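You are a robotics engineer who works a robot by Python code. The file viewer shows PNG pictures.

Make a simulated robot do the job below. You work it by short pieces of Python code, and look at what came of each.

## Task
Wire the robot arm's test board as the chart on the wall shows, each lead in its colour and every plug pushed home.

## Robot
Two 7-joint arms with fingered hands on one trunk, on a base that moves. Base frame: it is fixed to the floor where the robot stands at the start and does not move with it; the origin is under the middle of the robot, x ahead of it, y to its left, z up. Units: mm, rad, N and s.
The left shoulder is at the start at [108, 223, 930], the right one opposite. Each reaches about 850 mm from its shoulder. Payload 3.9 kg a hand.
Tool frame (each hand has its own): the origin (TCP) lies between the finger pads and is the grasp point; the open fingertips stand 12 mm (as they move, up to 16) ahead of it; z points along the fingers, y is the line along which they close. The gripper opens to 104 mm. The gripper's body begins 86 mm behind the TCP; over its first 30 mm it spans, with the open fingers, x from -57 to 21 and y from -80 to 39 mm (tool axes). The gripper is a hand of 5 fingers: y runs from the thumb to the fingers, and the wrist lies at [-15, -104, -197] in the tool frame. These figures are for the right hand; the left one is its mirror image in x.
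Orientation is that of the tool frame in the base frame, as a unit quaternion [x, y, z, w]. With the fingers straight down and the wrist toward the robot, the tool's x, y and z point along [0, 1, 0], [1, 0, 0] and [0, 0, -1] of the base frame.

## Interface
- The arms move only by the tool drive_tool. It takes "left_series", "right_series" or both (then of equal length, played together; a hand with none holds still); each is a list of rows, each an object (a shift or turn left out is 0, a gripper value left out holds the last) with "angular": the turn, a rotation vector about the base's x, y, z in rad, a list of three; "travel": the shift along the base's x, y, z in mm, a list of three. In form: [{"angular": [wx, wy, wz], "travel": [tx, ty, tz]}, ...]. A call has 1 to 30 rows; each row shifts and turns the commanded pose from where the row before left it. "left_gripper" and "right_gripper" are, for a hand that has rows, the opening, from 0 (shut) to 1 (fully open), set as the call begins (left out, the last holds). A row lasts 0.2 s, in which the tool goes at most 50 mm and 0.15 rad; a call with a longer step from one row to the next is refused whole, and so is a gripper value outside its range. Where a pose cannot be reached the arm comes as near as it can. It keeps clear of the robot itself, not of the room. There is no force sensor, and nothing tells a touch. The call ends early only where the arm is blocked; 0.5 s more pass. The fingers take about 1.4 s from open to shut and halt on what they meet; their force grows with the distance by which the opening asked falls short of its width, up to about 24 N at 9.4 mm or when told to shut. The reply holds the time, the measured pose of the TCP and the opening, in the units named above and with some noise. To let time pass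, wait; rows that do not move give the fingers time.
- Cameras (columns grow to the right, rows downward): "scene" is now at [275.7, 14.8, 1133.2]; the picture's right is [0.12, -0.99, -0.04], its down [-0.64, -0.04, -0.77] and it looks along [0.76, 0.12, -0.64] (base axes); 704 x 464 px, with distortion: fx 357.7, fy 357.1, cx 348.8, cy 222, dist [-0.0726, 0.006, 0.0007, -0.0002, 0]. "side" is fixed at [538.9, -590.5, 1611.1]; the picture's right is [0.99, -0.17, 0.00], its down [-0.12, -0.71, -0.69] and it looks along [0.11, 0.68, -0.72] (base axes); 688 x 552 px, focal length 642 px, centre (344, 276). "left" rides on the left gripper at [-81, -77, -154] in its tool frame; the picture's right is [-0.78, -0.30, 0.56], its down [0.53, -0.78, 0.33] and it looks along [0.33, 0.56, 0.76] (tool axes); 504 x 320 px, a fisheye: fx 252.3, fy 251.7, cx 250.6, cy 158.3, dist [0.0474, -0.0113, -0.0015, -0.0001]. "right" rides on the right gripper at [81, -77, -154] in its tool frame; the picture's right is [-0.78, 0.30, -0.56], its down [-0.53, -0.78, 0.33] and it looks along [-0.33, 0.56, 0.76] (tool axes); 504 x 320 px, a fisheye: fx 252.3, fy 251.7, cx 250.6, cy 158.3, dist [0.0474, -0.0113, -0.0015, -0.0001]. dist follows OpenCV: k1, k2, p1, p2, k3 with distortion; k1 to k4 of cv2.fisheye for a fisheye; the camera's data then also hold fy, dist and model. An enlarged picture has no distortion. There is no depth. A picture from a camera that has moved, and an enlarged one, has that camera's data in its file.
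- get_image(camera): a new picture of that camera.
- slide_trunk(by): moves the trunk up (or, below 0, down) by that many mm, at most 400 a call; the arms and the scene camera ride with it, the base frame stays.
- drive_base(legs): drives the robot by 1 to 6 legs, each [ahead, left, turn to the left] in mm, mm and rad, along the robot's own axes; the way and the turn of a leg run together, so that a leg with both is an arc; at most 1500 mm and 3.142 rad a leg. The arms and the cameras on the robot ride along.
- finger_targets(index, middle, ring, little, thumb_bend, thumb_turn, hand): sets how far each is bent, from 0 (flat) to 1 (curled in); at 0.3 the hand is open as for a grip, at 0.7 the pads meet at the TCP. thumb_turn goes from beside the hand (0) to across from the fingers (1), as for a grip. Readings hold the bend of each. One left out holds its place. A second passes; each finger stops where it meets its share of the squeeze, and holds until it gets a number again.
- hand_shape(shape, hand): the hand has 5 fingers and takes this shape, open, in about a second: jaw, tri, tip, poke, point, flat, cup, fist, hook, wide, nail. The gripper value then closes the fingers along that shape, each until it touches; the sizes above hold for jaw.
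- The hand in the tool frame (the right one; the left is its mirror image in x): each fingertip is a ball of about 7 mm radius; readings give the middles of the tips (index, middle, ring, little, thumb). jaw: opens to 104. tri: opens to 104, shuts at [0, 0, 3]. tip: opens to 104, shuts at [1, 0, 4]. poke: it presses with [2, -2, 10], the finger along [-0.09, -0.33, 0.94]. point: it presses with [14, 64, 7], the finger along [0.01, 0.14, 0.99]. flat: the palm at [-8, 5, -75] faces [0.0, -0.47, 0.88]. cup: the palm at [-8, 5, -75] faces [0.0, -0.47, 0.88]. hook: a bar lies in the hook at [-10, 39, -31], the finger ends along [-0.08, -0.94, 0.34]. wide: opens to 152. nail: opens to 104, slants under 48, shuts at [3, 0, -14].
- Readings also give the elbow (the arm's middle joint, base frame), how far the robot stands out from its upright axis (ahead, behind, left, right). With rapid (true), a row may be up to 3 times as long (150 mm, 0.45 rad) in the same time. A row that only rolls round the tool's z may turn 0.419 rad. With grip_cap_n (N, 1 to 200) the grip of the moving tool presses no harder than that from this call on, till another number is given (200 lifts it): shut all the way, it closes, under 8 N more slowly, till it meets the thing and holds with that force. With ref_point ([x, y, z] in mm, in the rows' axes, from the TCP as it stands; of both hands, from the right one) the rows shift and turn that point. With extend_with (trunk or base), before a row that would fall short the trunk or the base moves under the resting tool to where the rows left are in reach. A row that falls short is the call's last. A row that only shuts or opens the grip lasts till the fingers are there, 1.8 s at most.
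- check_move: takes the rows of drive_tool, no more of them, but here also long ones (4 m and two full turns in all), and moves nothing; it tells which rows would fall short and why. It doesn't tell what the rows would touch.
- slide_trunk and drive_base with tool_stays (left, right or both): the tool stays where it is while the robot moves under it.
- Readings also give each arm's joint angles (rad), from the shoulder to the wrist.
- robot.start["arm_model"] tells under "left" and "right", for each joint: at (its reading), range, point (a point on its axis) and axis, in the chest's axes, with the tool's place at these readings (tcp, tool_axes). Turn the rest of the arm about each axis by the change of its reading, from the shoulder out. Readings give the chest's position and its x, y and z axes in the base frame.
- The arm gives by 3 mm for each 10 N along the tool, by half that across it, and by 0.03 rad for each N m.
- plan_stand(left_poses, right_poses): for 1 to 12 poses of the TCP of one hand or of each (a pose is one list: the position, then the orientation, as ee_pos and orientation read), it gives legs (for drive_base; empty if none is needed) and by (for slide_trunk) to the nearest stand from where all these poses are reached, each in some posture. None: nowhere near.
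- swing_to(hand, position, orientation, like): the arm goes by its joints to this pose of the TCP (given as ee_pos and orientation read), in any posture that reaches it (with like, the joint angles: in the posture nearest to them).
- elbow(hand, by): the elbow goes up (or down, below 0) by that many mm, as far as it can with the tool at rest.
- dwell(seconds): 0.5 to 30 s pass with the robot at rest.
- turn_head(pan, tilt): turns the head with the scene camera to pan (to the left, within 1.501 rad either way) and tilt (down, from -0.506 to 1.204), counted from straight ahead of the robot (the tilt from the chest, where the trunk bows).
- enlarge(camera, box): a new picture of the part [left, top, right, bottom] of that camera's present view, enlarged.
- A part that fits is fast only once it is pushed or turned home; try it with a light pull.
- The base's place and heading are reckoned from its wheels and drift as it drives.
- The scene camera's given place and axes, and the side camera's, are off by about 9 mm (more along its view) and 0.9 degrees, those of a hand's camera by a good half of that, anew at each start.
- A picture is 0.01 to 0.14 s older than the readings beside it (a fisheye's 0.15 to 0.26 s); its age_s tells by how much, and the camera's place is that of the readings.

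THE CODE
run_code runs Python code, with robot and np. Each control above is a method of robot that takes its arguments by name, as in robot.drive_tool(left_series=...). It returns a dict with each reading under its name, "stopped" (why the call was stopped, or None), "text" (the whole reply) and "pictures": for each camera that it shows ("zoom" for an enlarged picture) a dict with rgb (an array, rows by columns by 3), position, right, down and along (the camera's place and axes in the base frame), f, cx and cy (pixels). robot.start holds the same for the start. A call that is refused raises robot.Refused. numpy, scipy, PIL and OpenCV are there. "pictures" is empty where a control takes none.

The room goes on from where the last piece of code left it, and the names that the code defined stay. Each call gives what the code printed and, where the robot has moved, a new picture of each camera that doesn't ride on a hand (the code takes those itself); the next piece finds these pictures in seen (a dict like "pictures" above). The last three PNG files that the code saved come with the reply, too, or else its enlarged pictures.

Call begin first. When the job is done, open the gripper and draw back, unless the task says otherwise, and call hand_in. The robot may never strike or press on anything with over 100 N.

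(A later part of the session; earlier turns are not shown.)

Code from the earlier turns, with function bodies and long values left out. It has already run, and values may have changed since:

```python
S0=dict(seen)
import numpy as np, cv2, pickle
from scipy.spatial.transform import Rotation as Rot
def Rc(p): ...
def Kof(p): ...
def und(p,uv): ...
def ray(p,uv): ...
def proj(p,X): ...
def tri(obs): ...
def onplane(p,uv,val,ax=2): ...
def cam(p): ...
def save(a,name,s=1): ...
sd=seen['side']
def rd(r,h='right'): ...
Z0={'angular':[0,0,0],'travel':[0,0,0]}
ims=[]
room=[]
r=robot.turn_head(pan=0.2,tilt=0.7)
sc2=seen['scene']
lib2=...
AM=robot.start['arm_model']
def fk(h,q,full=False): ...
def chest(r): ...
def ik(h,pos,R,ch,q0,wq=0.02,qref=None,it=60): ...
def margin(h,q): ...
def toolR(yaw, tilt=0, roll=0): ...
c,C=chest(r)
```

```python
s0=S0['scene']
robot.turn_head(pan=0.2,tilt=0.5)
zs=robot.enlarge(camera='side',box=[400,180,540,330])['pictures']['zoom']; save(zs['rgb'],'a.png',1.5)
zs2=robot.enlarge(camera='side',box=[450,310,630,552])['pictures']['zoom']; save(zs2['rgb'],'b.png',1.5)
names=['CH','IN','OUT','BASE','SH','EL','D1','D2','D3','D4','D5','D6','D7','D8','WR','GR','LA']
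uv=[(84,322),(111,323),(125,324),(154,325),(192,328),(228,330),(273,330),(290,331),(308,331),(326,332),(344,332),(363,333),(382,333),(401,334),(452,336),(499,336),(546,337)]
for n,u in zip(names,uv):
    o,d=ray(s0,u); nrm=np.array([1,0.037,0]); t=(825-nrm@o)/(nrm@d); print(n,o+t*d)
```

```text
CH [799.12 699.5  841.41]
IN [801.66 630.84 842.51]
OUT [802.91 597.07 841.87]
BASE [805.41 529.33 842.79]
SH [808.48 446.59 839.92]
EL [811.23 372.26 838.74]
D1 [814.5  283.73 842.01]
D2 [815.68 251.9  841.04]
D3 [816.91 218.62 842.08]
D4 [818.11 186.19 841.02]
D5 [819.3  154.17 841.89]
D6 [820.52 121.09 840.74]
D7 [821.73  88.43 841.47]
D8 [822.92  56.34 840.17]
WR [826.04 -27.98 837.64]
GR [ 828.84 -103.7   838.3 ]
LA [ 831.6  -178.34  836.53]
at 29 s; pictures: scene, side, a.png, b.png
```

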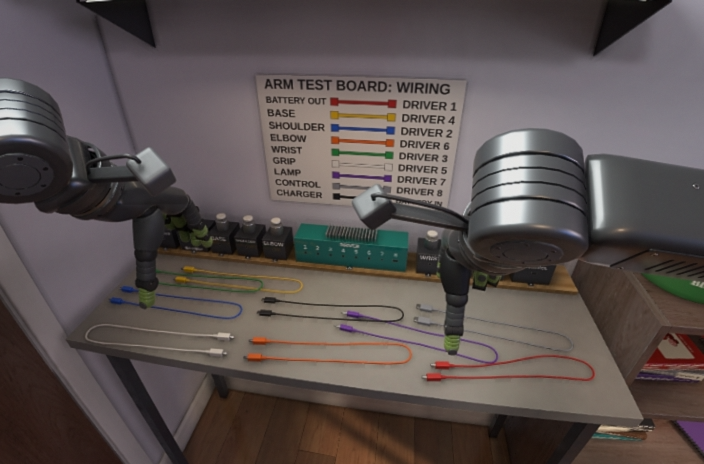

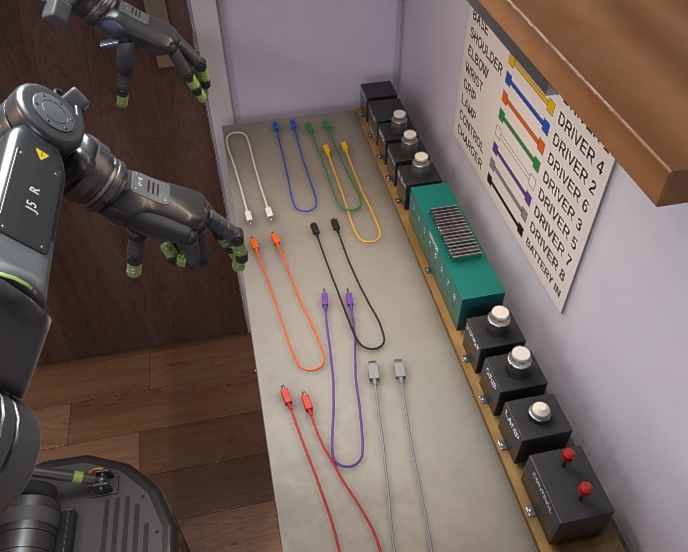

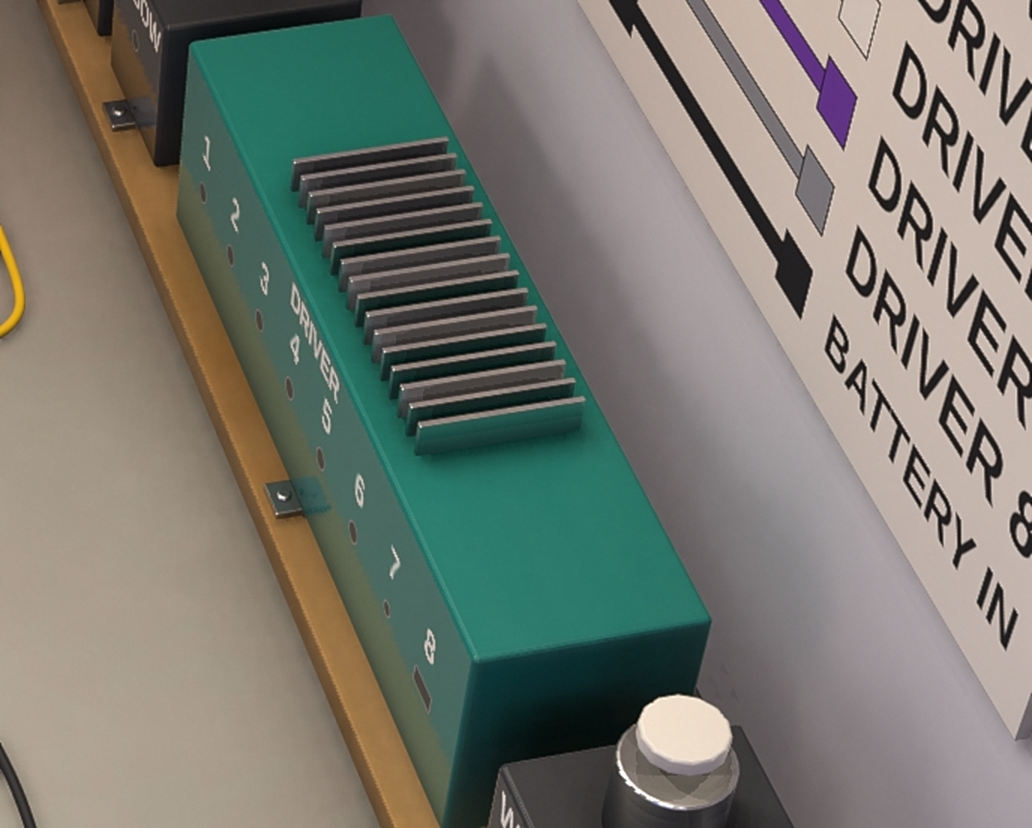

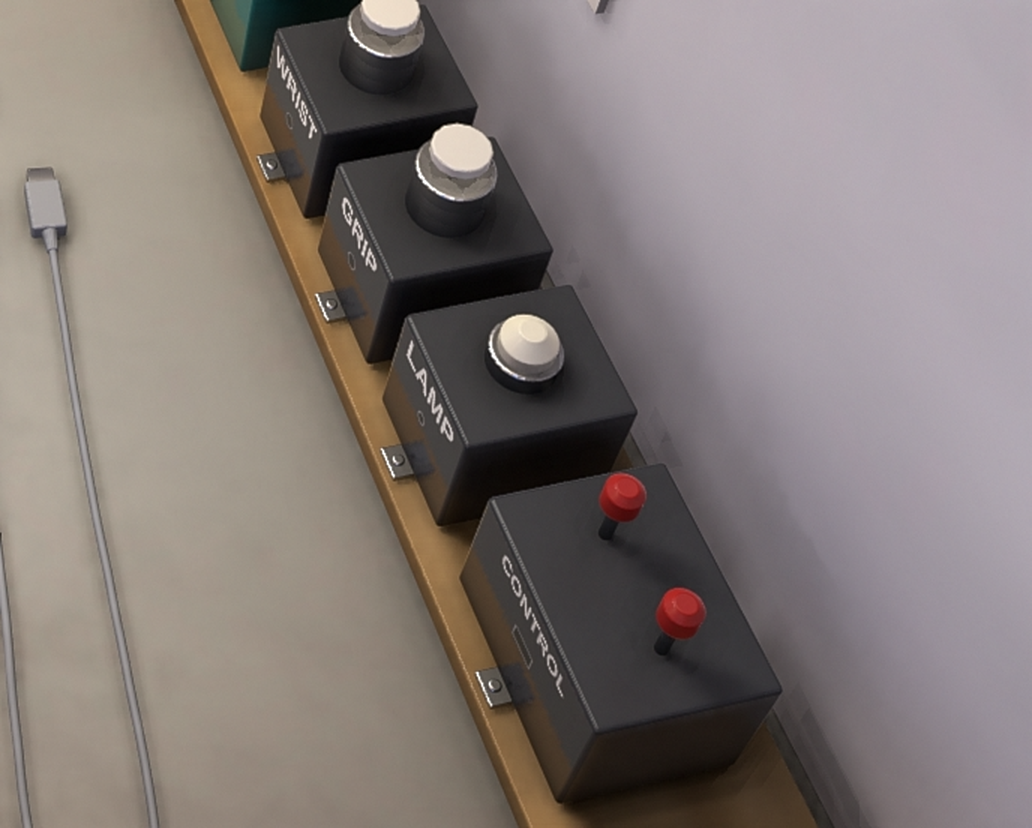

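```python
ch0=chest(r)
def chest_at(bx,by,bh,dz=0):
    f=-dz/200.; c=np.array([-13.7+86*f,0.4,1158.8-216*f]); C=Rot.from_euler('y',0.053+0.302*f).as_matrix()
    Rz=Rot.from_euler('z',bh).as_matrix(); return Rz@c+[bx,by,0],Rz@C
rng=np.random.default_rng(0)
def best(h,pos,R,ch,seeds):
    out=[]
    for s in seeds:
        q,e,P=ik(h,pos,R,ch,s)
        if e<1: out.append((margin(h,q).min(),q,P))
    return max(out,key=lambda t:t[0]) if out else None
seedsR=[[1.2,0.5,-1,1.3,1,-1,1.5],[1.0,0.3,-0.5,1.2,0,-1,0],[1.0,0.3,0,1.2,-0.5,-1,-1],[1.5,0.8,-1.3,1.2,1.2,-1,-0.5],[0.8,0.2,0,1.4,0,-0.8,1.5],[0.8,0.2,0,1.4,0,0.8,1.5],[1.2,0.5,-1,1.3,-1,1,-1.5]]
T=np.radians(22)
tg={'pk_grey':([700,-30,797],np.pi/2),'pk_red':([550,-50,797],np.pi/2),'pk_or':([530,300,797],np.pi/2),'pk_blk':([660,320,797],np.pi/2),'pk_y':([730,575,797],np.pi/2),'pk_g':([700,685,797],np.pi/2),'pk_b':([595,685,797],np.pi/2),
'CO':([815,-270,840],.037),'WR':([805,-28,840],.037),'D8':([800,56,840],.037),'D1':([795,284,840],.037),'EL':([790,372,840],.037),'BASE':([785,529,840],.037),'OUT':([782,597,840],.037)}
for st in [(150,0,0,0),(180,200,0,0),(180,350,0,0),(180,300,0.4,0),(180,350,0,-100)]:
    print(st); ch=chest_at(*st)
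    for k,(p,yw) in tg.items():
        b=best('right',p,toolR(yw,T),ch,seedsR)
        print('  ',k, None if b is None else (round(b[0],2),b[1],b[2][3].round()))
```

```text
(150, 0, 0, 0)
   pk_grey (np.float64(0.91), array([ 1.04,  0.51, -1.32,  1.58,  0.6 , -0.92,  1.32]), array([ 424., -366.,  998.]))
   pk_red (np.float64(0.37), array([ 0.26,  0.41, -0.65,  2.14,  0.24, -1.32,  0.95]), array([ 253., -342.,  861.]))
   pk_or (np.float64(0.05), array([ 1.01, -0.36, -1.59,  1.24,  0.28, -1.29,  1.84]), array([420., -91., 985.]))
   pk_blk None
   pk_y None
   pk_g None
   pk_b None
   CO (np.float64(0.58), array([ 1.5 ,  0.38, -1.85,  1.02, -2.23,  1.42, -0.65]), array([ 483., -326., 1114.]))
   WR (np.float64(0.02), array([ 1.39, -0.38, -1.77,  0.23, -2.24,  1.48, -0.73]), array([ 462.,  -84., 1086.]))
   D8 None
   D1 None
   EL None
   BASE None
   OUT None
(180, 200, 0, 0)
   pk_grey (np.float64(0.79), array([ 0.46,  0.74, -0.48,  1.72,  0.84, -1.  ,  0.59]), array([ 320., -238.,  936.]))
   pk_red (np.float64(0.32), array([-0.15,  0.47,  0.16,  2.2 ,  0.74, -1.27,  0.31]), array([ 164., -176.,  868.]))
   pk_or (np.float64(0.5), array([ 0.84,  0.26, -1.48,  2.01,  0.15, -1.46,  1.74]), array([433., -88., 930.]))
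   pk_blk (np.float64(0.57), array([ 1.04,  0.17, -1.44,  1.58,  0.38, -1.16,  1.62]), array([477., -61., 978.]))
   pk_y None
   pk_g None
   pk_b None
   CO (np.float64(0.63), array([ 1.13,  0.76, -1.13,  1.11,  0.48, -1.37,  2.05]), array([ 429., -236., 1046.]))
   WR (np.float64(0.46), array([ 1.52,  0.39, -1.87,  1.24, -2.23,  1.54, -0.48]), array([ 512., -130., 1119.]))
   D8 (np.float64(0.42), array([ 1.53,  0.18, -1.91,  1.13, -2.15,  1.59, -0.41]), array([ 528.,  -63., 1121.]))
   D1 None
   EL None
   BASE None
   OUT None
(180, 350, 0, 0)
   pk_grey (np.float64(1.05), array([ 0.43,  0.95, -0.36,  1.46,  1.29, -0.9 ,  0.14]), array([ 293., -136.,  981.]))
   pk_red (np.float64(0.62), array([-0.24,  0.71,  0.44,  1.89,  1.18, -1.17, -0.  ]), array([151., -94., 919.]))
   pk_or (np.float64(0.23), array([-0.05,  0.14, -0.42,  2.28,  0.08, -1.39,  0.61]), array([188.,  90., 831.]))
   pk_blk (np.float64(0.66), array([ 0.47,  0.31, -0.67,  1.86,  0.31, -1.26,  0.9 ]), array([346.,  38., 874.]))
   pk_y (np.float64(0.17), array([ 1.15, -0.24, -1.45,  0.9 ,  0.51, -0.93,  1.48]), array([ 484.,  222., 1015.]))
   pk_g None
   pk_b None
   CO (np.float64(0.57), array([ 1.34,  0.79, -1.52,  0.61, -2.26,  0.93, -1.36]), array([ 439.,  -93., 1090.]))
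   WR (np.float64(0.51), array([ 1.46,  0.7 , -1.76,  1.27, -2.35,  1.4 , -0.7 ]), array([ 463.,  -70., 1111.]))
   D8 (np.float64(0.5), array([ 1.5 ,  0.55, -1.83,  1.31, -2.3 ,  1.5 , -0.55]), array([ 491.,  -29., 1117.]))
   D1 (np.float64(0.36), array([ 1.52, -0.04, -1.94,  0.94, -2.07,  1.61, -0.39]), array([ 528.,  159., 1118.]))
   EL (np.float64(0.04), array([ 1.26, -0.36, -1.26,  0.51,  0.33, -1.73,  2.48]), array([ 486.,  260., 1056.]))
   BASE None
   OUT None
(180, 300, 0.4, 0)
   pk_grey (np.float64(0.7), array([ 0.87,  1.74, -1.57,  1.82, -1.96,  0.09, -2.2 ]), array([ 393., -207., 1181.]))
   pk_red (np.float64(0.38), array([ 1.34,  2.15, -2.17,  2.13, -2.31,  0.06, -2.17]), array([ 251., -221., 1192.]))
   pk_or (np.float64(0.06), array([-0.28,  0.17, -0.29,  2.45, -0.14, -1.37,  0.86]), array([228.,  23., 844.]))
   pk_blk (np.float64(0.41), array([ 0.1 ,  0.15, -0.15,  2.1 ,  0.06, -1.39,  0.75]), array([339.,  73., 834.]))
   pk_y (np.float64(0.54), array([ 1.12,  0.14, -1.36,  1.2 ,  0.4 , -1.13,  1.73]), array([ 565.,  192., 1003.]))
   pk_g (np.float64(0.13), array([ 1.19, -0.27, -1.39,  0.66,  0.42, -1.  ,  1.7 ]), array([ 508.,  312., 1029.]))
   pk_b (np.float64(0.17), array([ 1.1 , -0.23, -1.46,  1.06,  0.3 , -1.29,  1.93]), array([ 505.,  296., 1002.]))
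   CO (np.float64(0.83), array([ 0.63,  1.51, -0.98,  1.27,  0.83, -1.04,  2.18]), array([ 443., -186., 1132.]))
   WR (np.float64(0.44), array([ 1.3 ,  1.25, -1.61,  1.69, -2.4 ,  1.56, -0.49]), array([ 514., -133., 1117.]))
   D8 (np.float64(0.32), array([ 1.39,  1.07, -1.7 ,  1.71, -2.34,  1.69, -0.34]), array([ 554.,  -86., 1113.]))
   D1 (np.float64(0.22), array([ 1.53,  0.42, -1.87,  1.33, -2.06,  1.78, -0.11]), array([ 615.,  114., 1121.]))
   EL (np.float64(0.24), array([ 1.53,  0.14, -1.91,  1.02, -1.97,  1.76, -0.15]), array([ 599.,  206., 1119.]))
   BASE None
   OUT None
(180, 350, 0, -100)
   pk_grey (np.float64(0.75), array([ 1.  ,  1.41, -0.92,  1.76,  1.57, -0.76,  0.39]), array([ 304., -195., 1003.]))
   pk_red (np.float64(0.37), array([-0.44,  0.97,  0.79,  2.14,  1.44, -1.16,  0.23]), array([ 153., -152.,  895.]))
   pk_or None
   pk_blk (np.float64(0.36), array([ 1.51,  0.69, -1.52,  2.16, -2.45,  1.21, -1.43]), array([503., -66., 974.]))
   pk_y (np.float64(0.25), array([ 1.72, -0.15, -1.73,  1.29, -2.28,  1.06, -1.33]), array([ 567.,  194., 1022.]))
   pk_g None
   pk_b None
   CO (np.float64(0.67), array([ 1.39,  1.02, -0.98,  1.08,  0.63, -1.34,  1.68]), array([ 423., -144.,  984.]))
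   WR (np.float64(0.36), array([ 1.79,  0.87, -1.68,  1.59, -2.28,  1.65, -0.75]), array([ 474., -110., 1045.]))
   D8 (np.float64(0.26), array([ 1.84,  0.7 , -1.75,  1.62, -2.2 ,  1.74, -0.57]), array([ 510.,  -69., 1057.]))
   D1 (np.float64(0.18), array([ 1.9 ,  0.08, -1.85,  1.3 , -1.94,  1.83, -0.31]), array([ 572.,  119., 1079.]))
   EL (np.float64(0.18), array([ 1.89, -0.19, -1.87,  1.01, -1.87,  1.82, -0.33]), array([ 562.,  208., 1075.]))
   BASE None
   OUT None
at 29 s; pictures: none, as the robot has not moved
```

```python
import time
def px(u,v): return (80+(u-619)/0.9*200/688,140+v/0.9*200/688)
for n,u,v,ty in [('littlePIP',966,390,-48),('littleDIP',910,378,-46),('ringPIP',1003,378,-34),('thumbIP',880,372,-9),('thumbtip',918,400,0),('midPIP',1030,355,-18)]:
    X=onplane(sd,px(u,v),-31.4+ty,1); print(n,'tool y,z',X[0]-435.4,1082-X[2])
ch=chest_at(0,0,0)
for q in [[0.1,0.1,0,0.9,0,0,0],[-0.3,0.05,0,1.2,0,0,0],[-0.5,0.05,0,2.0,0,0,0],[0.0,0.1,0,0.5,0,0,0],[-0.2,0.1,0,2.3,0,0,0],[-0.2,0.1,0,2.3,1.57,0,0]]:
    x,R,P,A=fk('left',q,True); print(q,ch[1]@x+ch[0],(P@ch[1].T+ch[0])[[3,5]].ravel(),(ch[1]@R).T.ravel())
for st in [(190,330,0.5,0),(200,350,0.7,0)]:
  ch=chest_at(*st); print(st)
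  for k in ['D1','EL','BASE','OUT']:
    for roll in [0.5,0.8]:
        b=best('right',tg[k][0],toolR(.037,T,roll),ch,seedsR)
        print('  ',k,roll, None if b is None else (round(b[0],2),b[1],b[2][3].round(),b[2][5].round()))
```

```text
littlePIP tool y,z 21.96553143597589 -33.46052665458319
littleDIP tool y,z 3.9228082288348105 -40.415987568317405
ringPIP tool y,z 33.512236727953734 -23.71618303348214
thumbIP tool y,z -13.292764075536297 -9.97476584820106
thumbtip tool y,z -4.2498140181475605 15.435528233549121
midPIP tool y,z 42.76290850849165 -18.382977482678825
[0.1, 0.1, 0, 0.9, 0, 0, 0] [452.81 277.76 483.58] [ 59.87 255.39 832.45 294.08 276.01 641.23] [-0.01  0.99  0.1   0.95 -0.03  0.3   0.3   0.1  -0.95]
[-0.3, 0.05, 0, 1.2, 0, 0, 0] [286.15 236.61 455.71] [-69.83 238.99 842.86 144.13 245.7  628.34] [ 0.02  1.    0.05  0.98 -0.03  0.2   0.2   0.04 -0.98]
[-0.5, 0.05, 0, 2.0, 0, 0, 0] [381.4  215.88 748.8 ] [-130.4   238.93  867.73  167.3   233.69  811.21] [ 0.03  1.    0.04  0.69 -0.05  0.72  0.72  0.01 -0.69]
[0.0, 0.1, 0, 0.5, 0, 0, 0] [204.74 289.53 336.55] [ 27.28 255.38 830.47 140.76 283.18 550.84] [ 0.    0.99  0.1   0.98  0.02 -0.19 -0.19  0.1  -0.98]
[-0.2, 0.1, 0, 2.3, 0, 0, 0] [ 451.06  209.66 1025.09] [-37.69 255.35 836.29 239.68 236.64 956.94] [ 0.02  0.99  0.1   0.17 -0.1   0.98  0.99 -0.01 -0.17]
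[-0.2, 0.1, 0, 2.3, 1.57, 0, 0] [ 427.42  185.83 1067.47] [-37.69 255.35 836.29 239.71 236.74 956.9 ] [ 0.46  0.08 -0.88  0.55  0.75  0.35  0.69 -0.65  0.31]
(190, 330, 0.5, 0)
   D1 0.5 (np.float64(0.55), array([ 1.4 ,  0.99, -1.62,  1.78, -2.09,  1.45, -0.03]), array([ 613.,    7., 1111.]), array([ 707.,  287., 1046.]))
   D1 0.8 (np.float64(0.68), array([ 1.27,  1.15, -1.51,  1.83, -2.03,  1.14, -0.07]), array([ 584.,  -41., 1105.]), array([ 709.,  226., 1038.]))
   EL 0.5 (np.float64(0.53), array([ 1.46,  0.73, -1.69,  1.63, -2.04,  1.48,  0.08]), array([ 638.,   87., 1113.]), array([ 702.,  375., 1046.]))
   EL 0.8 (np.float64(0.77), array([ 1.36,  0.91, -1.59,  1.74, -2.05,  1.2 ,  0.08]), array([ 620.,   30., 1100.]), array([ 704.,  314., 1038.]))
   BASE 0.5 (np.float64(0.56), array([ 1.51,  0.24, -1.76,  1.14, -1.91,  1.45,  0.07]), array([ 628.,  246., 1118.]), array([ 697.,  532., 1046.]))
   BASE 0.8 (np.float64(0.79), array([ 1.45,  0.44, -1.68,  1.36, -1.99,  1.21,  0.17]), array([ 640.,  181., 1102.]), array([ 699.,  471., 1038.]))
   OUT 0.5 (np.float64(0.38), array([ 1.5 , -0.02, -1.79,  0.75, -1.85,  1.42, -0.05]), array([ 590.,  324., 1113.]), array([ 694.,  600., 1046.]))
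   OUT 0.8 (np.float64(0.62), array([ 1.46,  0.22, -1.7 ,  1.1 , -1.93,  1.19,  0.13]), array([ 624.,  252., 1103.]), array([ 696.,  539., 1038.]))
(200, 350, 0.7, 0)
   D1 0.5 (np.float64(0.51), array([ 1.23,  1.36, -1.51,  2.  , -2.12,  1.43,  0.04]), array([ 629.,    5., 1124.]), array([ 707.,  287., 1046.]))
   D1 0.8 (np.float64(0.49), array([ 1.07,  1.53, -1.4 ,  2.03, -2.05,  1.03,  0.  ]), array([ 596.,  -36., 1141.]), array([ 709.,  226., 1038.]))
   EL 0.5 (np.float64(0.48), array([ 1.35,  1.1 , -1.59,  1.9 , -2.09,  1.52,  0.16]), array([ 667.,   81., 1111.]), array([ 702.,  375., 1046.]))
   EL 0.8 (np.float64(0.54), array([ 1.21,  1.28, -1.48,  1.97, -2.11,  1.18,  0.16]), array([ 641.,   27., 1112.]), array([ 704.,  314., 1038.]))
   BASE 0.5 (np.float64(0.47), array([ 1.48,  0.62, -1.7 ,  1.5 , -1.98,  1.53,  0.24]), array([ 685.,  237., 1113.]), array([ 697.,  532., 1046.]))
   BASE 0.8 (np.float64(0.73), array([ 1.37,  0.81, -1.59,  1.67, -2.08,  1.28,  0.31]), array([ 685.,  174., 1097.]), array([ 699.,  471., 1038.]))
   OUT 0.5 (np.float64(0.5), array([ 1.5 ,  0.41, -1.73,  1.24, -1.93,  1.51,  0.2 ]), array([ 668.,  307., 1116.]), array([ 694.,  600., 1046.]))
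   OUT 0.8 (np.float64(0.74), array([ 1.42,  0.6 , -1.63,  1.47, -2.04,  1.27,  0.32]), array([ 682.,  243., 1098.]), array([ 696.,  539., 1038.]))
at 29 s; pictures: none, as the robot has not moved
```

```python
lib3='''
ST={'r':None}
def upd(r):
    ST['r']=r
    if r.get('stopped'): print('STOPPED:',r['stopped'])
    return r
def pose(h,r=None):
    r=r or ST['r']; return np.array(r[h+'_ee_pos'],float),Rot.from_quat(r[h+'_orientation']).as_matrix()
def rows(d,w,step=30,astep=0.12):
    d=np.array(d,float);w=np.array(w,float)
    n=max(1,int(np.ceil(np.linalg.norm(d)/step-1e-9)),int(np.ceil(np.linalg.norm(w)/astep-1e-9)))
    return [{'angular':(w/n).tolist(),'travel':(d/n).tolist()} for _ in range(n)]
def play(h,rs,g=None,**kw):
    for i in range(0,len(rs),30):
        a={h+'_series':rs[i:i+30]}
        if g is not None and i==0: a[h+'_gripper']=g
        r=upd(robot.drive_tool(**a,**kw))
        if r['stopped']: break
    return r
def rel(h,d,w=(0,0,0),step=30,astep=0.12,g=None,**kw): return play(h,rows(d,w,step,astep),g,**kw)
def delta(h,p,R=None):
    p0,R0=pose(h); return np.array(p,float)-p0,(np.zeros(3) if R is None else Rot.from_matrix(R@R0.T).as_rotvec())
def goto(h,p,R=None,step=30,astep=0.12,g=None,**kw):
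    d,w=delta(h,p,R); return rel(h,d,w,step,astep,g,**kw)
def chk(h,p,R=None):
    d,w=delta(h,p,R); return robot.check_move(**{h+'_series':rows(d,w,max(50,np.linalg.norm(d)/25),0.3)})['text']
def show(h='right'):
    r=ST['r'];p,R=pose(h); print(h,'t',r['time'],'p',p,'x',np.round(R[:,0],3).tolist(),'y',np.round(R[:,1],3).tolist(),'w',r[h+'_width'],'q',r[h+'_joint angles'],'elb',r[h+'_elbow'])
def grab(c):
    r=upd(robot.get_image(camera=c)); p=r['pictures'][c]; return p
def zoom(c,box):
    r=robot.enlarge(camera=c,box=[float(b) for b in box]); 
    if 'right_ee_pos' in r: upd(r)
    return r['pictures']['zoom']
def swing(h,p,R,like=None):
    a=dict(hand=h,position=[float(x) for x in p],orientation=Rot.from_matrix(R).as_quat().tolist())
    if like is not None: a['like']=[float(x) for x in like]
    return upd(robot.swing_to(**a))
'''
open('/workdir/lib3.py','w').write(lib3); exec(lib3)
upd(robot.hand_shape(shape='tip',hand='left'))
rel('left',[0,0,0],g=0.2)
ch=chest(ST['r'])
def qpose(h,q):
    x,R=fk(h,q); c,C=chest(ST['r']); return C@x+c,C@R
qa=[0.3,0.5,-0.3,2.0,0.5,-1.2,0.3]
print(qpose('left',qa))
qb=[-0.3,0.12,0,1.2,0,0,0]
print(qpose('left',qb))
q0=np.array(ST['r']['left_joint angles'])
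for a,b in [(q0,qb)]:
    for s in np.linspace(0,1,7): print(qpose('left',np.array(a)*(1-s)+np.array(b)*s)[0])
```

```text
(array([488.31, 179.54, 828.06]), array([[ 0.25,  0.96,  0.15],
       [ 0.96, -0.23, -0.16],
       [-0.12,  0.18, -0.98]]))
(array([286.89, 275.42, 457.61]), array([[ 0.04,  0.98,  0.2 ],
       [ 0.99, -0.06,  0.1 ],
       [ 0.11,  0.2 , -0.97]]))
[ 400.3   298.77 1114.65]
[ 501.91  240.4  1101.68]
[ 579.68  174.14 1057.65]
[628.38 141.29 974.38]
[629.12 161.28 832.22]
[530.45 218.72 636.76]
[286.89 275.42 457.61]
at 33 s; pictures: scene, side
```

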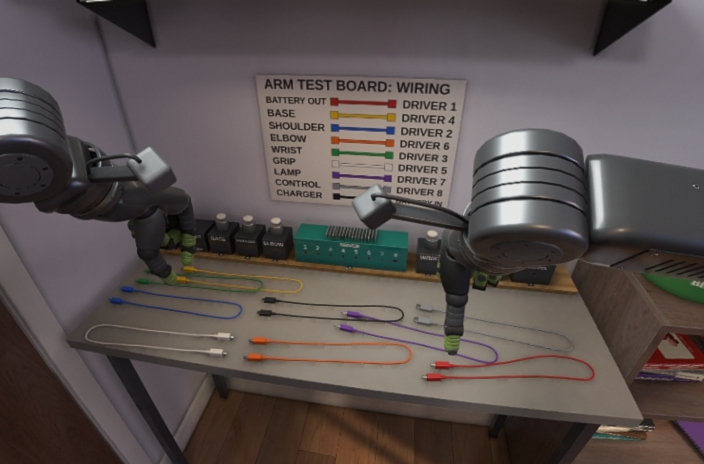

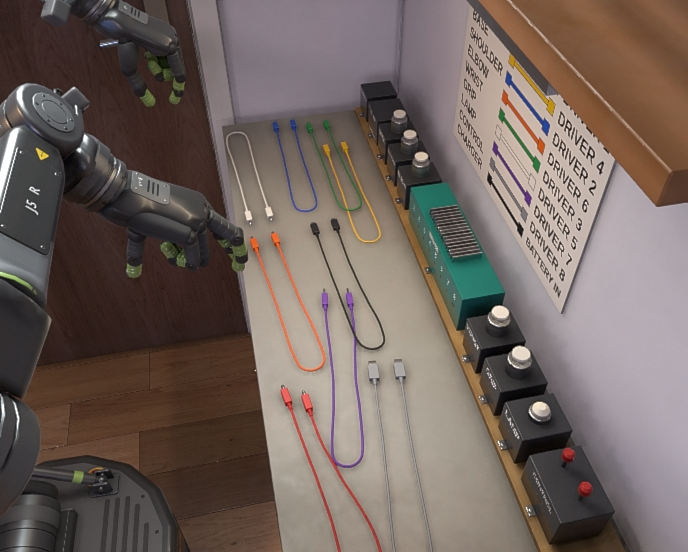

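```python
RL=pose('left')[1]
for p in [[350,330,950],[320,320,700],[250,300,480]]:
    t=chk('left',p); print(t)
    goto('left',p,step=40); show('left')
print(ST['r']['stands out'])
```

```text
every row is in reach
left fingertips at the last pose, as now bent (base frame): [[366.0, 330.0, 946.0], [345.0, 339.0, 997.0], [342.0, 355.0, 1005.0], [341.0, 367.0, 1012.0], [330.0, 330.0, 947.0]]
left t 34.6 p [348.2 330.3 950.7] x [0.0, 1.0, -0.003] y [1.0, 0.0, 0.0] w 19.9 q [1.901, 1.639, -1.874, 2.459, 1.035, -1.147, 0.934] elb [23.6, 549.6, 1149.6]
every row is in reach
left fingertips at the last pose, as now bent (base frame): [[338.0, 319.0, 696.0], [317.0, 328.0, 747.0], [314.0, 344.0, 755.0], [313.0, 356.0, 762.0], [302.0, 319.0, 697.0]]
left t 37.1 p [321.3 318.3 697.8] x [-0.0, 1.0, -0.003] y [1.0, -0.0, -0.003] w 19.9 q [1.215, 1.29, -2.168, 2.135, -0.082, -0.808, 1.785] elb [117.9, 531.7, 1102.3]
every row is in reach
left fingertips at the last pose, as now bent (base frame): [[267.0, 300.0, 478.0], [246.0, 309.0, 529.0], [243.0, 325.0, 537.0], [242.0, 337.0, 544.0], [231.0, 300.0, 479.0]]
left t 38.8 p [249.8 300.7 481.6] x [-0.0, 1.0, -0.004] y [1.0, -0.0, -0.001] w 19.9 q [0.628, 0.812, -2.101, 1.435, -0.616, -0.824, 2.414] elb [149.2, 451.9, 954.1]
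[511.0, 382.0, 527.0, 407.0]
at 39 s; pictures: scene, side
```

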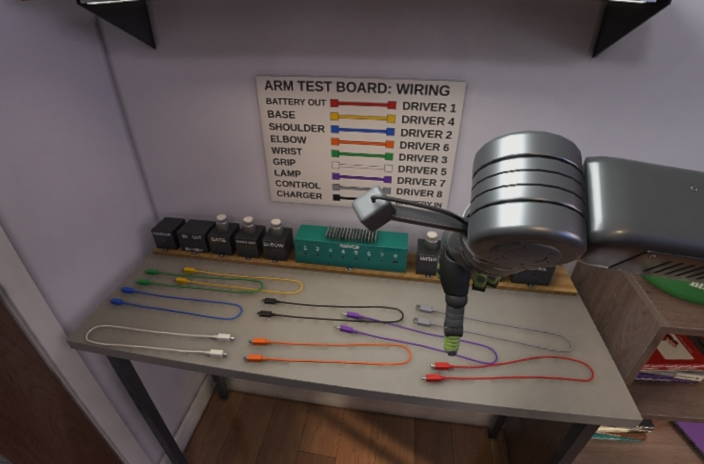

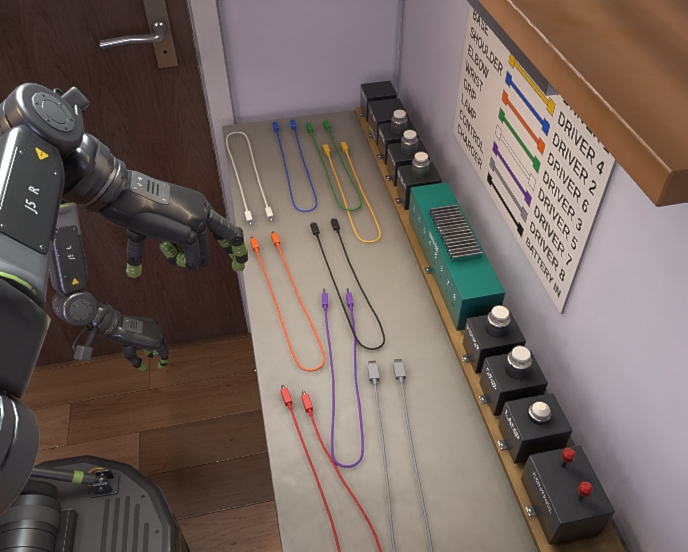

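```python
qb=[-0.45,0.08,0,1.15,0,-0.3,0]
q0=np.array(ST['r']['left_joint angles'])
for s in np.linspace(0,1,7): print(qpose('left',q0*(1-s)+np.array(qb)*s)[0])
p,R=qpose('left',qb)
try:
    r=swing('left',p,R,qb); show('left'); print(r['stands out'])
except robot.Refused as e: print(e)
```

```text
[248.58 302.47 483.95]
[265.57 215.74 469.84]
[275.05 154.32 464.79]
[275.36 128.22 458.36]
[256.58 141.13 441.93]
[202.12 189.14 415.07]
[ 94.98 260.31 390.45]
left t 43.4 p [ 95.2 260.8 391. ] x [0.04, 0.997, 0.07] y [0.957, -0.018, -0.291] w 19.9 q [-0.45, 0.084, -0.002, 1.152, 0.005, -0.302, -0.003] elb [-111.0, 246.8, 863.3]
[509.0, 382.0, 316.0, 408.0]
at 43 s; pictures: scene, side
```

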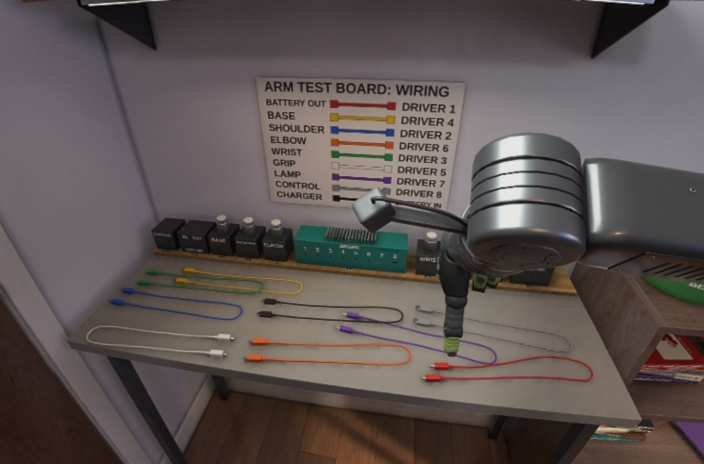

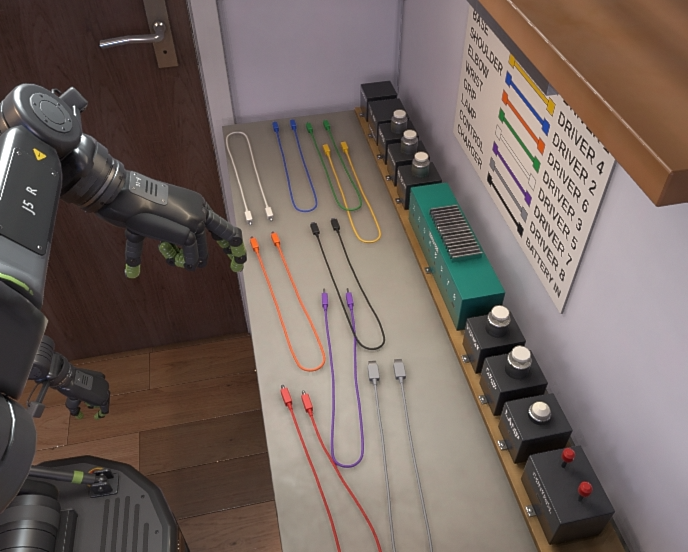

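```python
upd(robot.hand_shape(shape='tip',hand='right'))
rel('right',[0,0,0],g=0.3)
r=upd(robot.drive_base(legs=[[190,290,0]])); print(r['robot x, y, heading'])
r=upd(robot.drive_base(legs=[[0,0,0.15]])); print(r['robot x, y, heading'],r['stands out']); show()
T=np.radians(28)
print(chk('right',[620,100,960],toolR(np.pi/2,T)))
upd(robot.turn_head(pan=-0.25,tilt=0.75))
```

```text
[189.7, 289.8, 0.003]
[190.8, 290.3, 0.146] [482.0, 382.0, 315.0, 406.0]
right t 50.9 p [ 623.9  325.  1081.5] x [-0.148, 0.989, -0.001] y [0.989, 0.148, -0.002] w 30.8 q [1.944, 0.449, -1.515, 2.0, 1.272, -1.614, 1.538] elb [546.1, -5.3, 1255.4]
every row is in reach
right fingertips at the last pose, as now bent (base frame): [[643.0, 102.0, 957.0], [616.0, 70.0, 998.0], [613.0, 52.0, 999.0], [612.0, 39.0, 999.0], [597.0, 102.0, 958.0]]
at 52 s; pictures: scene, side
```

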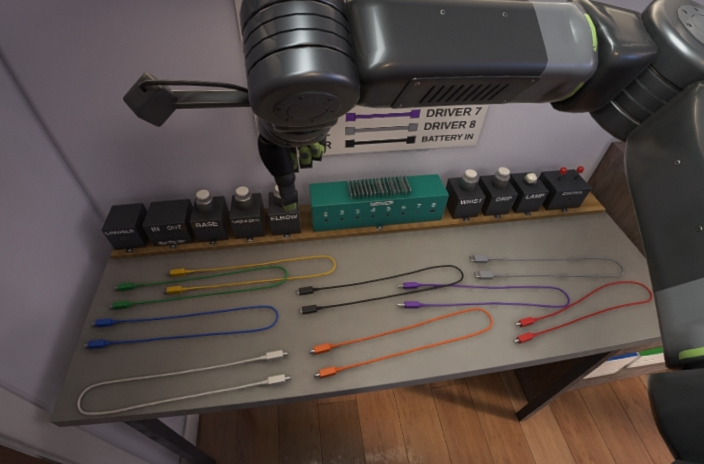

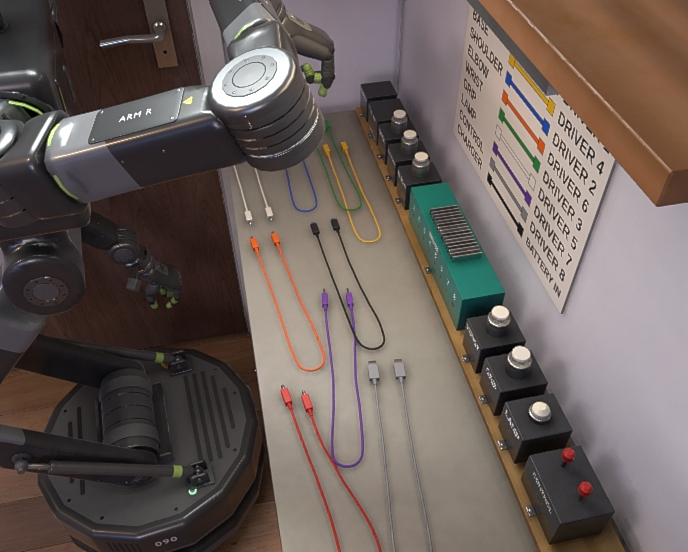

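```python
goto('right',[620,60,960],toolR(np.pi/2,T),step=40); show()
r=upd(robot.elbow(hand='right',by=-150)); show()
p=grab('right'); print(cam(p))
u=proj(p,[820,121,840]); print(u)
z=zoom('right',[u[0]-84,u[1]-53,u[0]+84,u[1]+53]); print(cam(z),z['rgb'].shape)
save(np.hstack([p['rgb'],z['rgb']]),'a.png',1.5)
for i in range(3): 
    r=upd(robot.dwell(seconds=0.5)); print(r['right_ee_pos'],r['right_orientation'],r['right_fingertips'][0])
```

```text
right t 55.0 p [619.9  61.4 960.3] x [0.003, 0.884, 0.468] y [1.0, -0.005, 0.003] w 30.8 q [1.52, 1.625, -1.59, 2.3, 1.197, -0.73, 1.141] elb [296.0, -247.3, 1162.0]
right t 57.3 p [619.   60.5 962.2] x [0.001, 0.882, 0.471] y [1.0, -0.004, 0.006] w 30.8 q [2.391, 1.656, -2.416, 2.302, 1.204, -0.799, 1.101] elb [295.1, -248.8, 1138.9]
{'position': [541.4, 60.8, 1135.3], 'right': [0.2919, -0.9477, 0.1287], 'down': [-0.7753, -0.3133, -0.5485], 'along': [0.5601, 0.0604, -0.8262], 'f': 252.3, 'cx': 250.6, 'cy': 158.3, 'fy': 251.7, 'dist': [0.0474, -0.0113, -0.0015, -0.0001], 'model': 'fisheye', 'age_s': 0.175}
[242.11 113.29]
{'position': [541.4, 60.8, 1135.3], 'right': [0.2919, -0.9477, 0.1287], 'down': [-0.7753, -0.3133, -0.5485], 'along': [0.5601, 0.0604, -0.8262], 'f': 698.2, 'cx': 279.1, 'cy': 388.5, 'age_s': 0.175} (504, 504, 3)
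Traceback (most recent call last):
  File "code15", line 7, in <module>
    save(np.hstack([p['rgb'],z['rgb']]),'a.png',1.5)
         ~~~~~~~~~^^^^^^^^^^^^^^^^^^^^^
ValueError: all the input array dimensions except for the concatenation axis must match exactly, but along dimension 0, the array at index 0 has size 320 and the array at index 1 has size 504
at 57 s; pictures: scene, side, 067_zoom.png
```

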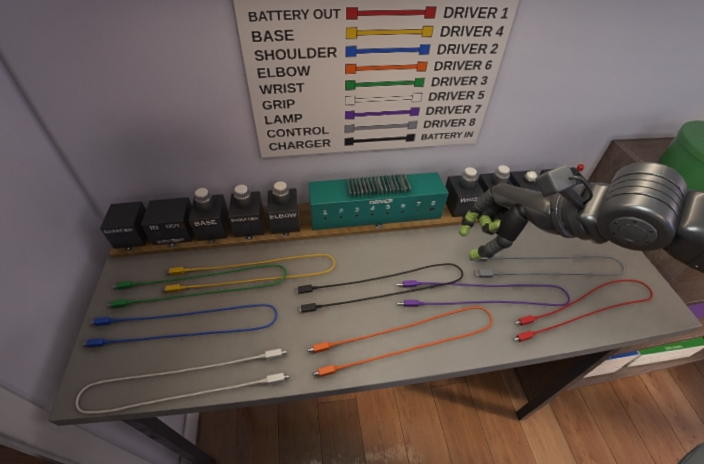

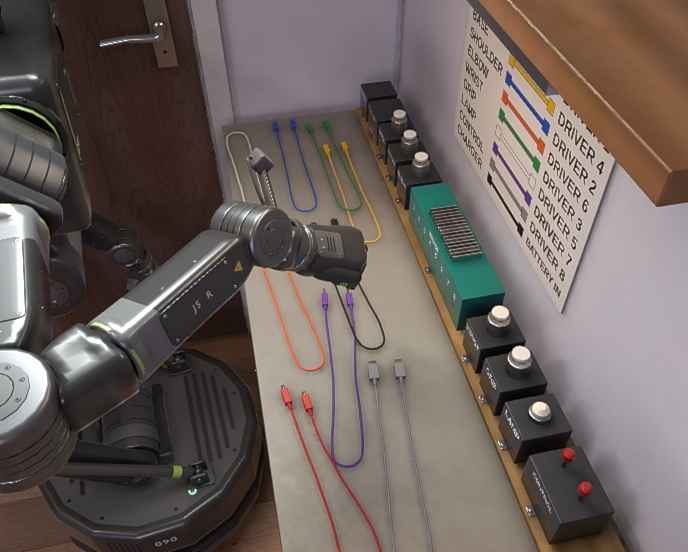

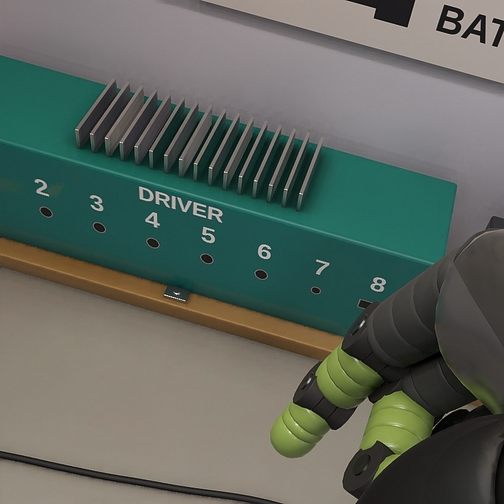

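```python
def mosaic(ims,name,cols=3,s=1):
    H=max(i.shape[0] for i in ims);W=max(i.shape[1] for i in ims);n=len(ims);rws=(n+cols-1)//cols;cols=min(cols,n)
    M=np.zeros((rws*H,cols*W,3),np.uint8)
    for k,i in enumerate(ims): M[(k//cols)*H:(k//cols)*H+i.shape[0],(k%cols)*W:(k%cols)*W+i.shape[1]]=i
    save(M,name,s)
p,R=pose('right'); ch=chest(ST['r'])
q,e,P=ik('right',p,R,ch,[0.5,0.9,-0.5,2.1,1.0,-1.0,0.6]); print(q,e,P[3])
q0=np.array(ST['r']['right_joint angles'])
for s in np.linspace(0,1,5): print(qpose('right',q0*(1-s)+q*s)[0])
swing('right',p,R,q); show()
for i in range(3): 
    r=upd(robot.dwell(seconds=0.5)); print(r['right_ee_pos'],r['right_orientation'],r['right_fingertips'][0])
for p,R in [([700,100,900],toolR(.037,T)),([780,284,840],toolR(.037,T)),([800,-270,840],toolR(.037,T))]: print(chk('right',p,R))
```

```text
Traceback (most recent call last):
  File "code16", line 7, in <module>
    p,R=pose('right'); ch=chest(ST['r'])
        ~~~~^^^^^^^^^
KeyError: 'right_ee_pos'
at 57 s; pictures: none, as the robot has not moved
```

```python
print(ST['r'].keys(), ST['r']['text'])
def upd(r):
    if 'right_ee_pos' in r or 'left_ee_pos' in r:
        ST['r']={**(ST['r'] or {}),**r}
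    if r.get('stopped'): print('STOPPED:',r['stopped'])
    return r
upd(robot.dwell(seconds=0.5))
p,R=pose('right'); ch=chest(ST['r'])
q,e,P=ik('right',p,R,ch,[0.5,0.9,-0.5,2.1,1.0,-1.0,0.6]); print(q,e,P[3])
q0=np.array(ST['r']['right_joint angles'])
for s in np.linspace(0,1,5): print(qpose('right',q0*(1-s)+q*s)[0])
swing('right',p,R,q); show()
for i in range(3): 
    r=upd(robot.dwell(seconds=0.5)); print(r['right_ee_pos'],r['right_orientation'],r['right_fingertips'][0])
for p,R in [([700,100,900],toolR(.037,T)),([780,284,840],toolR(.037,T)),([800,-270,840],toolR(.037,T))]: print(chk('right',p,R))
```

```text
dict_keys(['stopped', 'text', 'taken', 'pictures']) taken
[-0.32  1.43  0.33  2.29  1.19 -0.88  1.07] 0.0036626286857965205 [ 292.6  -250.73 1112.15]
[616.77  59.03 961.41]
[619.72  57.08 966.  ]
[620.76  75.68 966.5 ]
[619.92  84.99 964.28]
[618.9  61.2 961. ]
right t 63.5 p [618.4  60.6 960.4] x [0.0, 0.884, 0.467] y [1.0, -0.003, 0.005] w 30.8 q [-0.29, 1.365, 0.33, 2.302, 1.192, -0.929, 1.03] elb [291.2, -248.1, 1098.4]
[618.2, 60.7, 960.5] [0.687, 0.686, 0.172, -0.168] [-0.2, 23.0, 4.6]
[618.2, 60.7, 960.6] [0.687, 0.686, 0.172, -0.168] [-0.2, 23.0, 4.6]
[618.2, 60.7, 960.6] [0.687, 0.686, 0.172, -0.168] [-0.2, 23.0, 4.6]
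every row is in reach
right fingertips at the last pose, as now bent (base frame): [[703.0, 77.0, 897.0], [670.0, 103.0, 938.0], [652.0, 105.0, 938.0], [639.0, 106.0, 938.0], [701.0, 123.0, 898.0]]
every row is in reach
right fingertips at the last pose, as now bent (base frame): [[783.0, 262.0, 837.0], [750.0, 287.0, 878.0], [732.0, 290.0, 878.0], [719.0, 290.0, 878.0], [781.0, 308.0, 838.0]]
every row is in reach
right fingertips at the last pose, as now bent (base frame): [[803.0, -292.0, 837.0], [770.0, -266.0, 877.0], [752.0, -264.0, 878.0], [739.0, -263.0, 878.0], [801.0, -246.0, 838.0]]
at 65 s; pictures: scene, side
```

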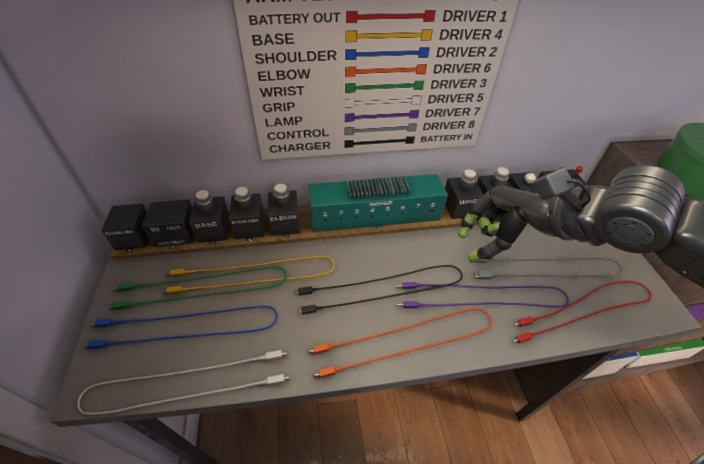

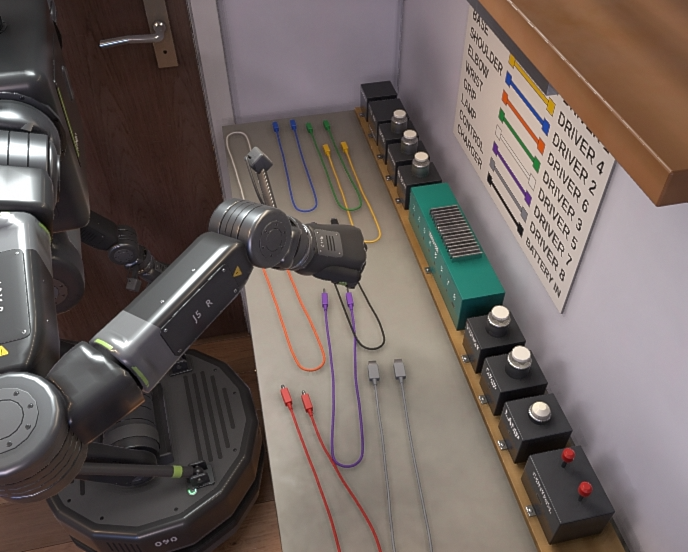

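```python
lib4='''
def look(c,X,size=84,p=None):
    p=p or grab(c); u=proj(p,X); H,W=p['rgb'].shape[:2]
    sx=size/2; sy=size/2 if c in('left','right') else size/2*H/W
    u=np.clip(u,[sx,sy],[W-sx,H-sy])
    z=zoom(c,[u[0]-sx,u[1]-sy,u[0]+sx,u[1]+sy]); z['cam']=c
    return z
def rectify(p,X,e1,e2,half=(12,12),res=0.1):
    a=np.arange(-half[0],half[0]+res/2,res);b=np.arange(-half[1],half[1]+res/2,res)
    A,B=np.meshgrid(a,b); P=np.array(X)+A[...,None]*np.array(e1)+B[...,None]*np.array(e2)
    if p.get('dist') is None:
        c=(P-np.array(p['position']))@Rc(p); u=np.stack([c[...,0]/c[...,2]*p['f']+p['cx'],c[...,1]/c[...,2]*p.get('fy',p['f'])+p['cy']],-1)
    else: u=proj(p,P.reshape(-1,3)).reshape(P.shape[0],P.shape[1],2)
    u=u.astype(np.float32)
    return cv2.remap(p['rgb'],u[...,0],u[...,1],cv2.INTER_CUBIC)
'''
open('/workdir/lib4.py','w').write(lib4); exec(lib4)
SK0={}
for n,u in zip(names,uv):
    o,d=ray(s0,u); nrm=np.array([1,0.037,0]); t=(825-nrm@o)/(nrm@d); SK0[n]=o+t*d
SK0['CO']=np.array([835,-270,838.])
YAW=0.037
def faceax(yaw): return np.array([np.sin(yaw),-np.cos(yaw),0]),np.array([0,0,-1.])
CAL=[]
def collect(keys,h='right'):
    p=grab(h); out={}
    for k in keys:
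        u=proj(p,SK0[k])
        if 42<u[0]<462 and 42<u[1]<278: out[k]=look(h,SK0[k],84,p)
    CAL.append(dict(z=out,full=p,pose=pose(h),q=ST['r'][h+'_joint angles'])); return out
keys=['EL','D1','D2','D3','D4','D5','D6','D7','D8','WR','GR']
t0=time.time()
goto('right',[660,100,880],toolR(np.pi/2,T)); show(); o=collect(keys); print(time.time()-t0)
mosaic([rectify(z,SK0[k],*faceax(YAW),half=(20,20),res=0.125) for k,z in o.items()],'a.png',cols=4)
mosaic([z['rgb'] for z in list(o.values())[3:6]],'b.png'); print(o.keys())
```

```text
right t 66.2 p [659.8 101.8 880.8] x [0.002, 0.881, 0.473] y [1.0, -0.001, -0.002] w 30.8 q [-0.942, 1.918, 0.501, 2.145, 0.609, -0.424, 1.84] elb [402.8, -211.8, 1202.7]
28.890796899795532
dict_keys(['EL', 'D1', 'D2', 'D3', 'D4', 'D5', 'D6', 'D7', 'D8', 'WR', 'GR'])
at 66 s; pictures: scene, side, a.png, b.png
```

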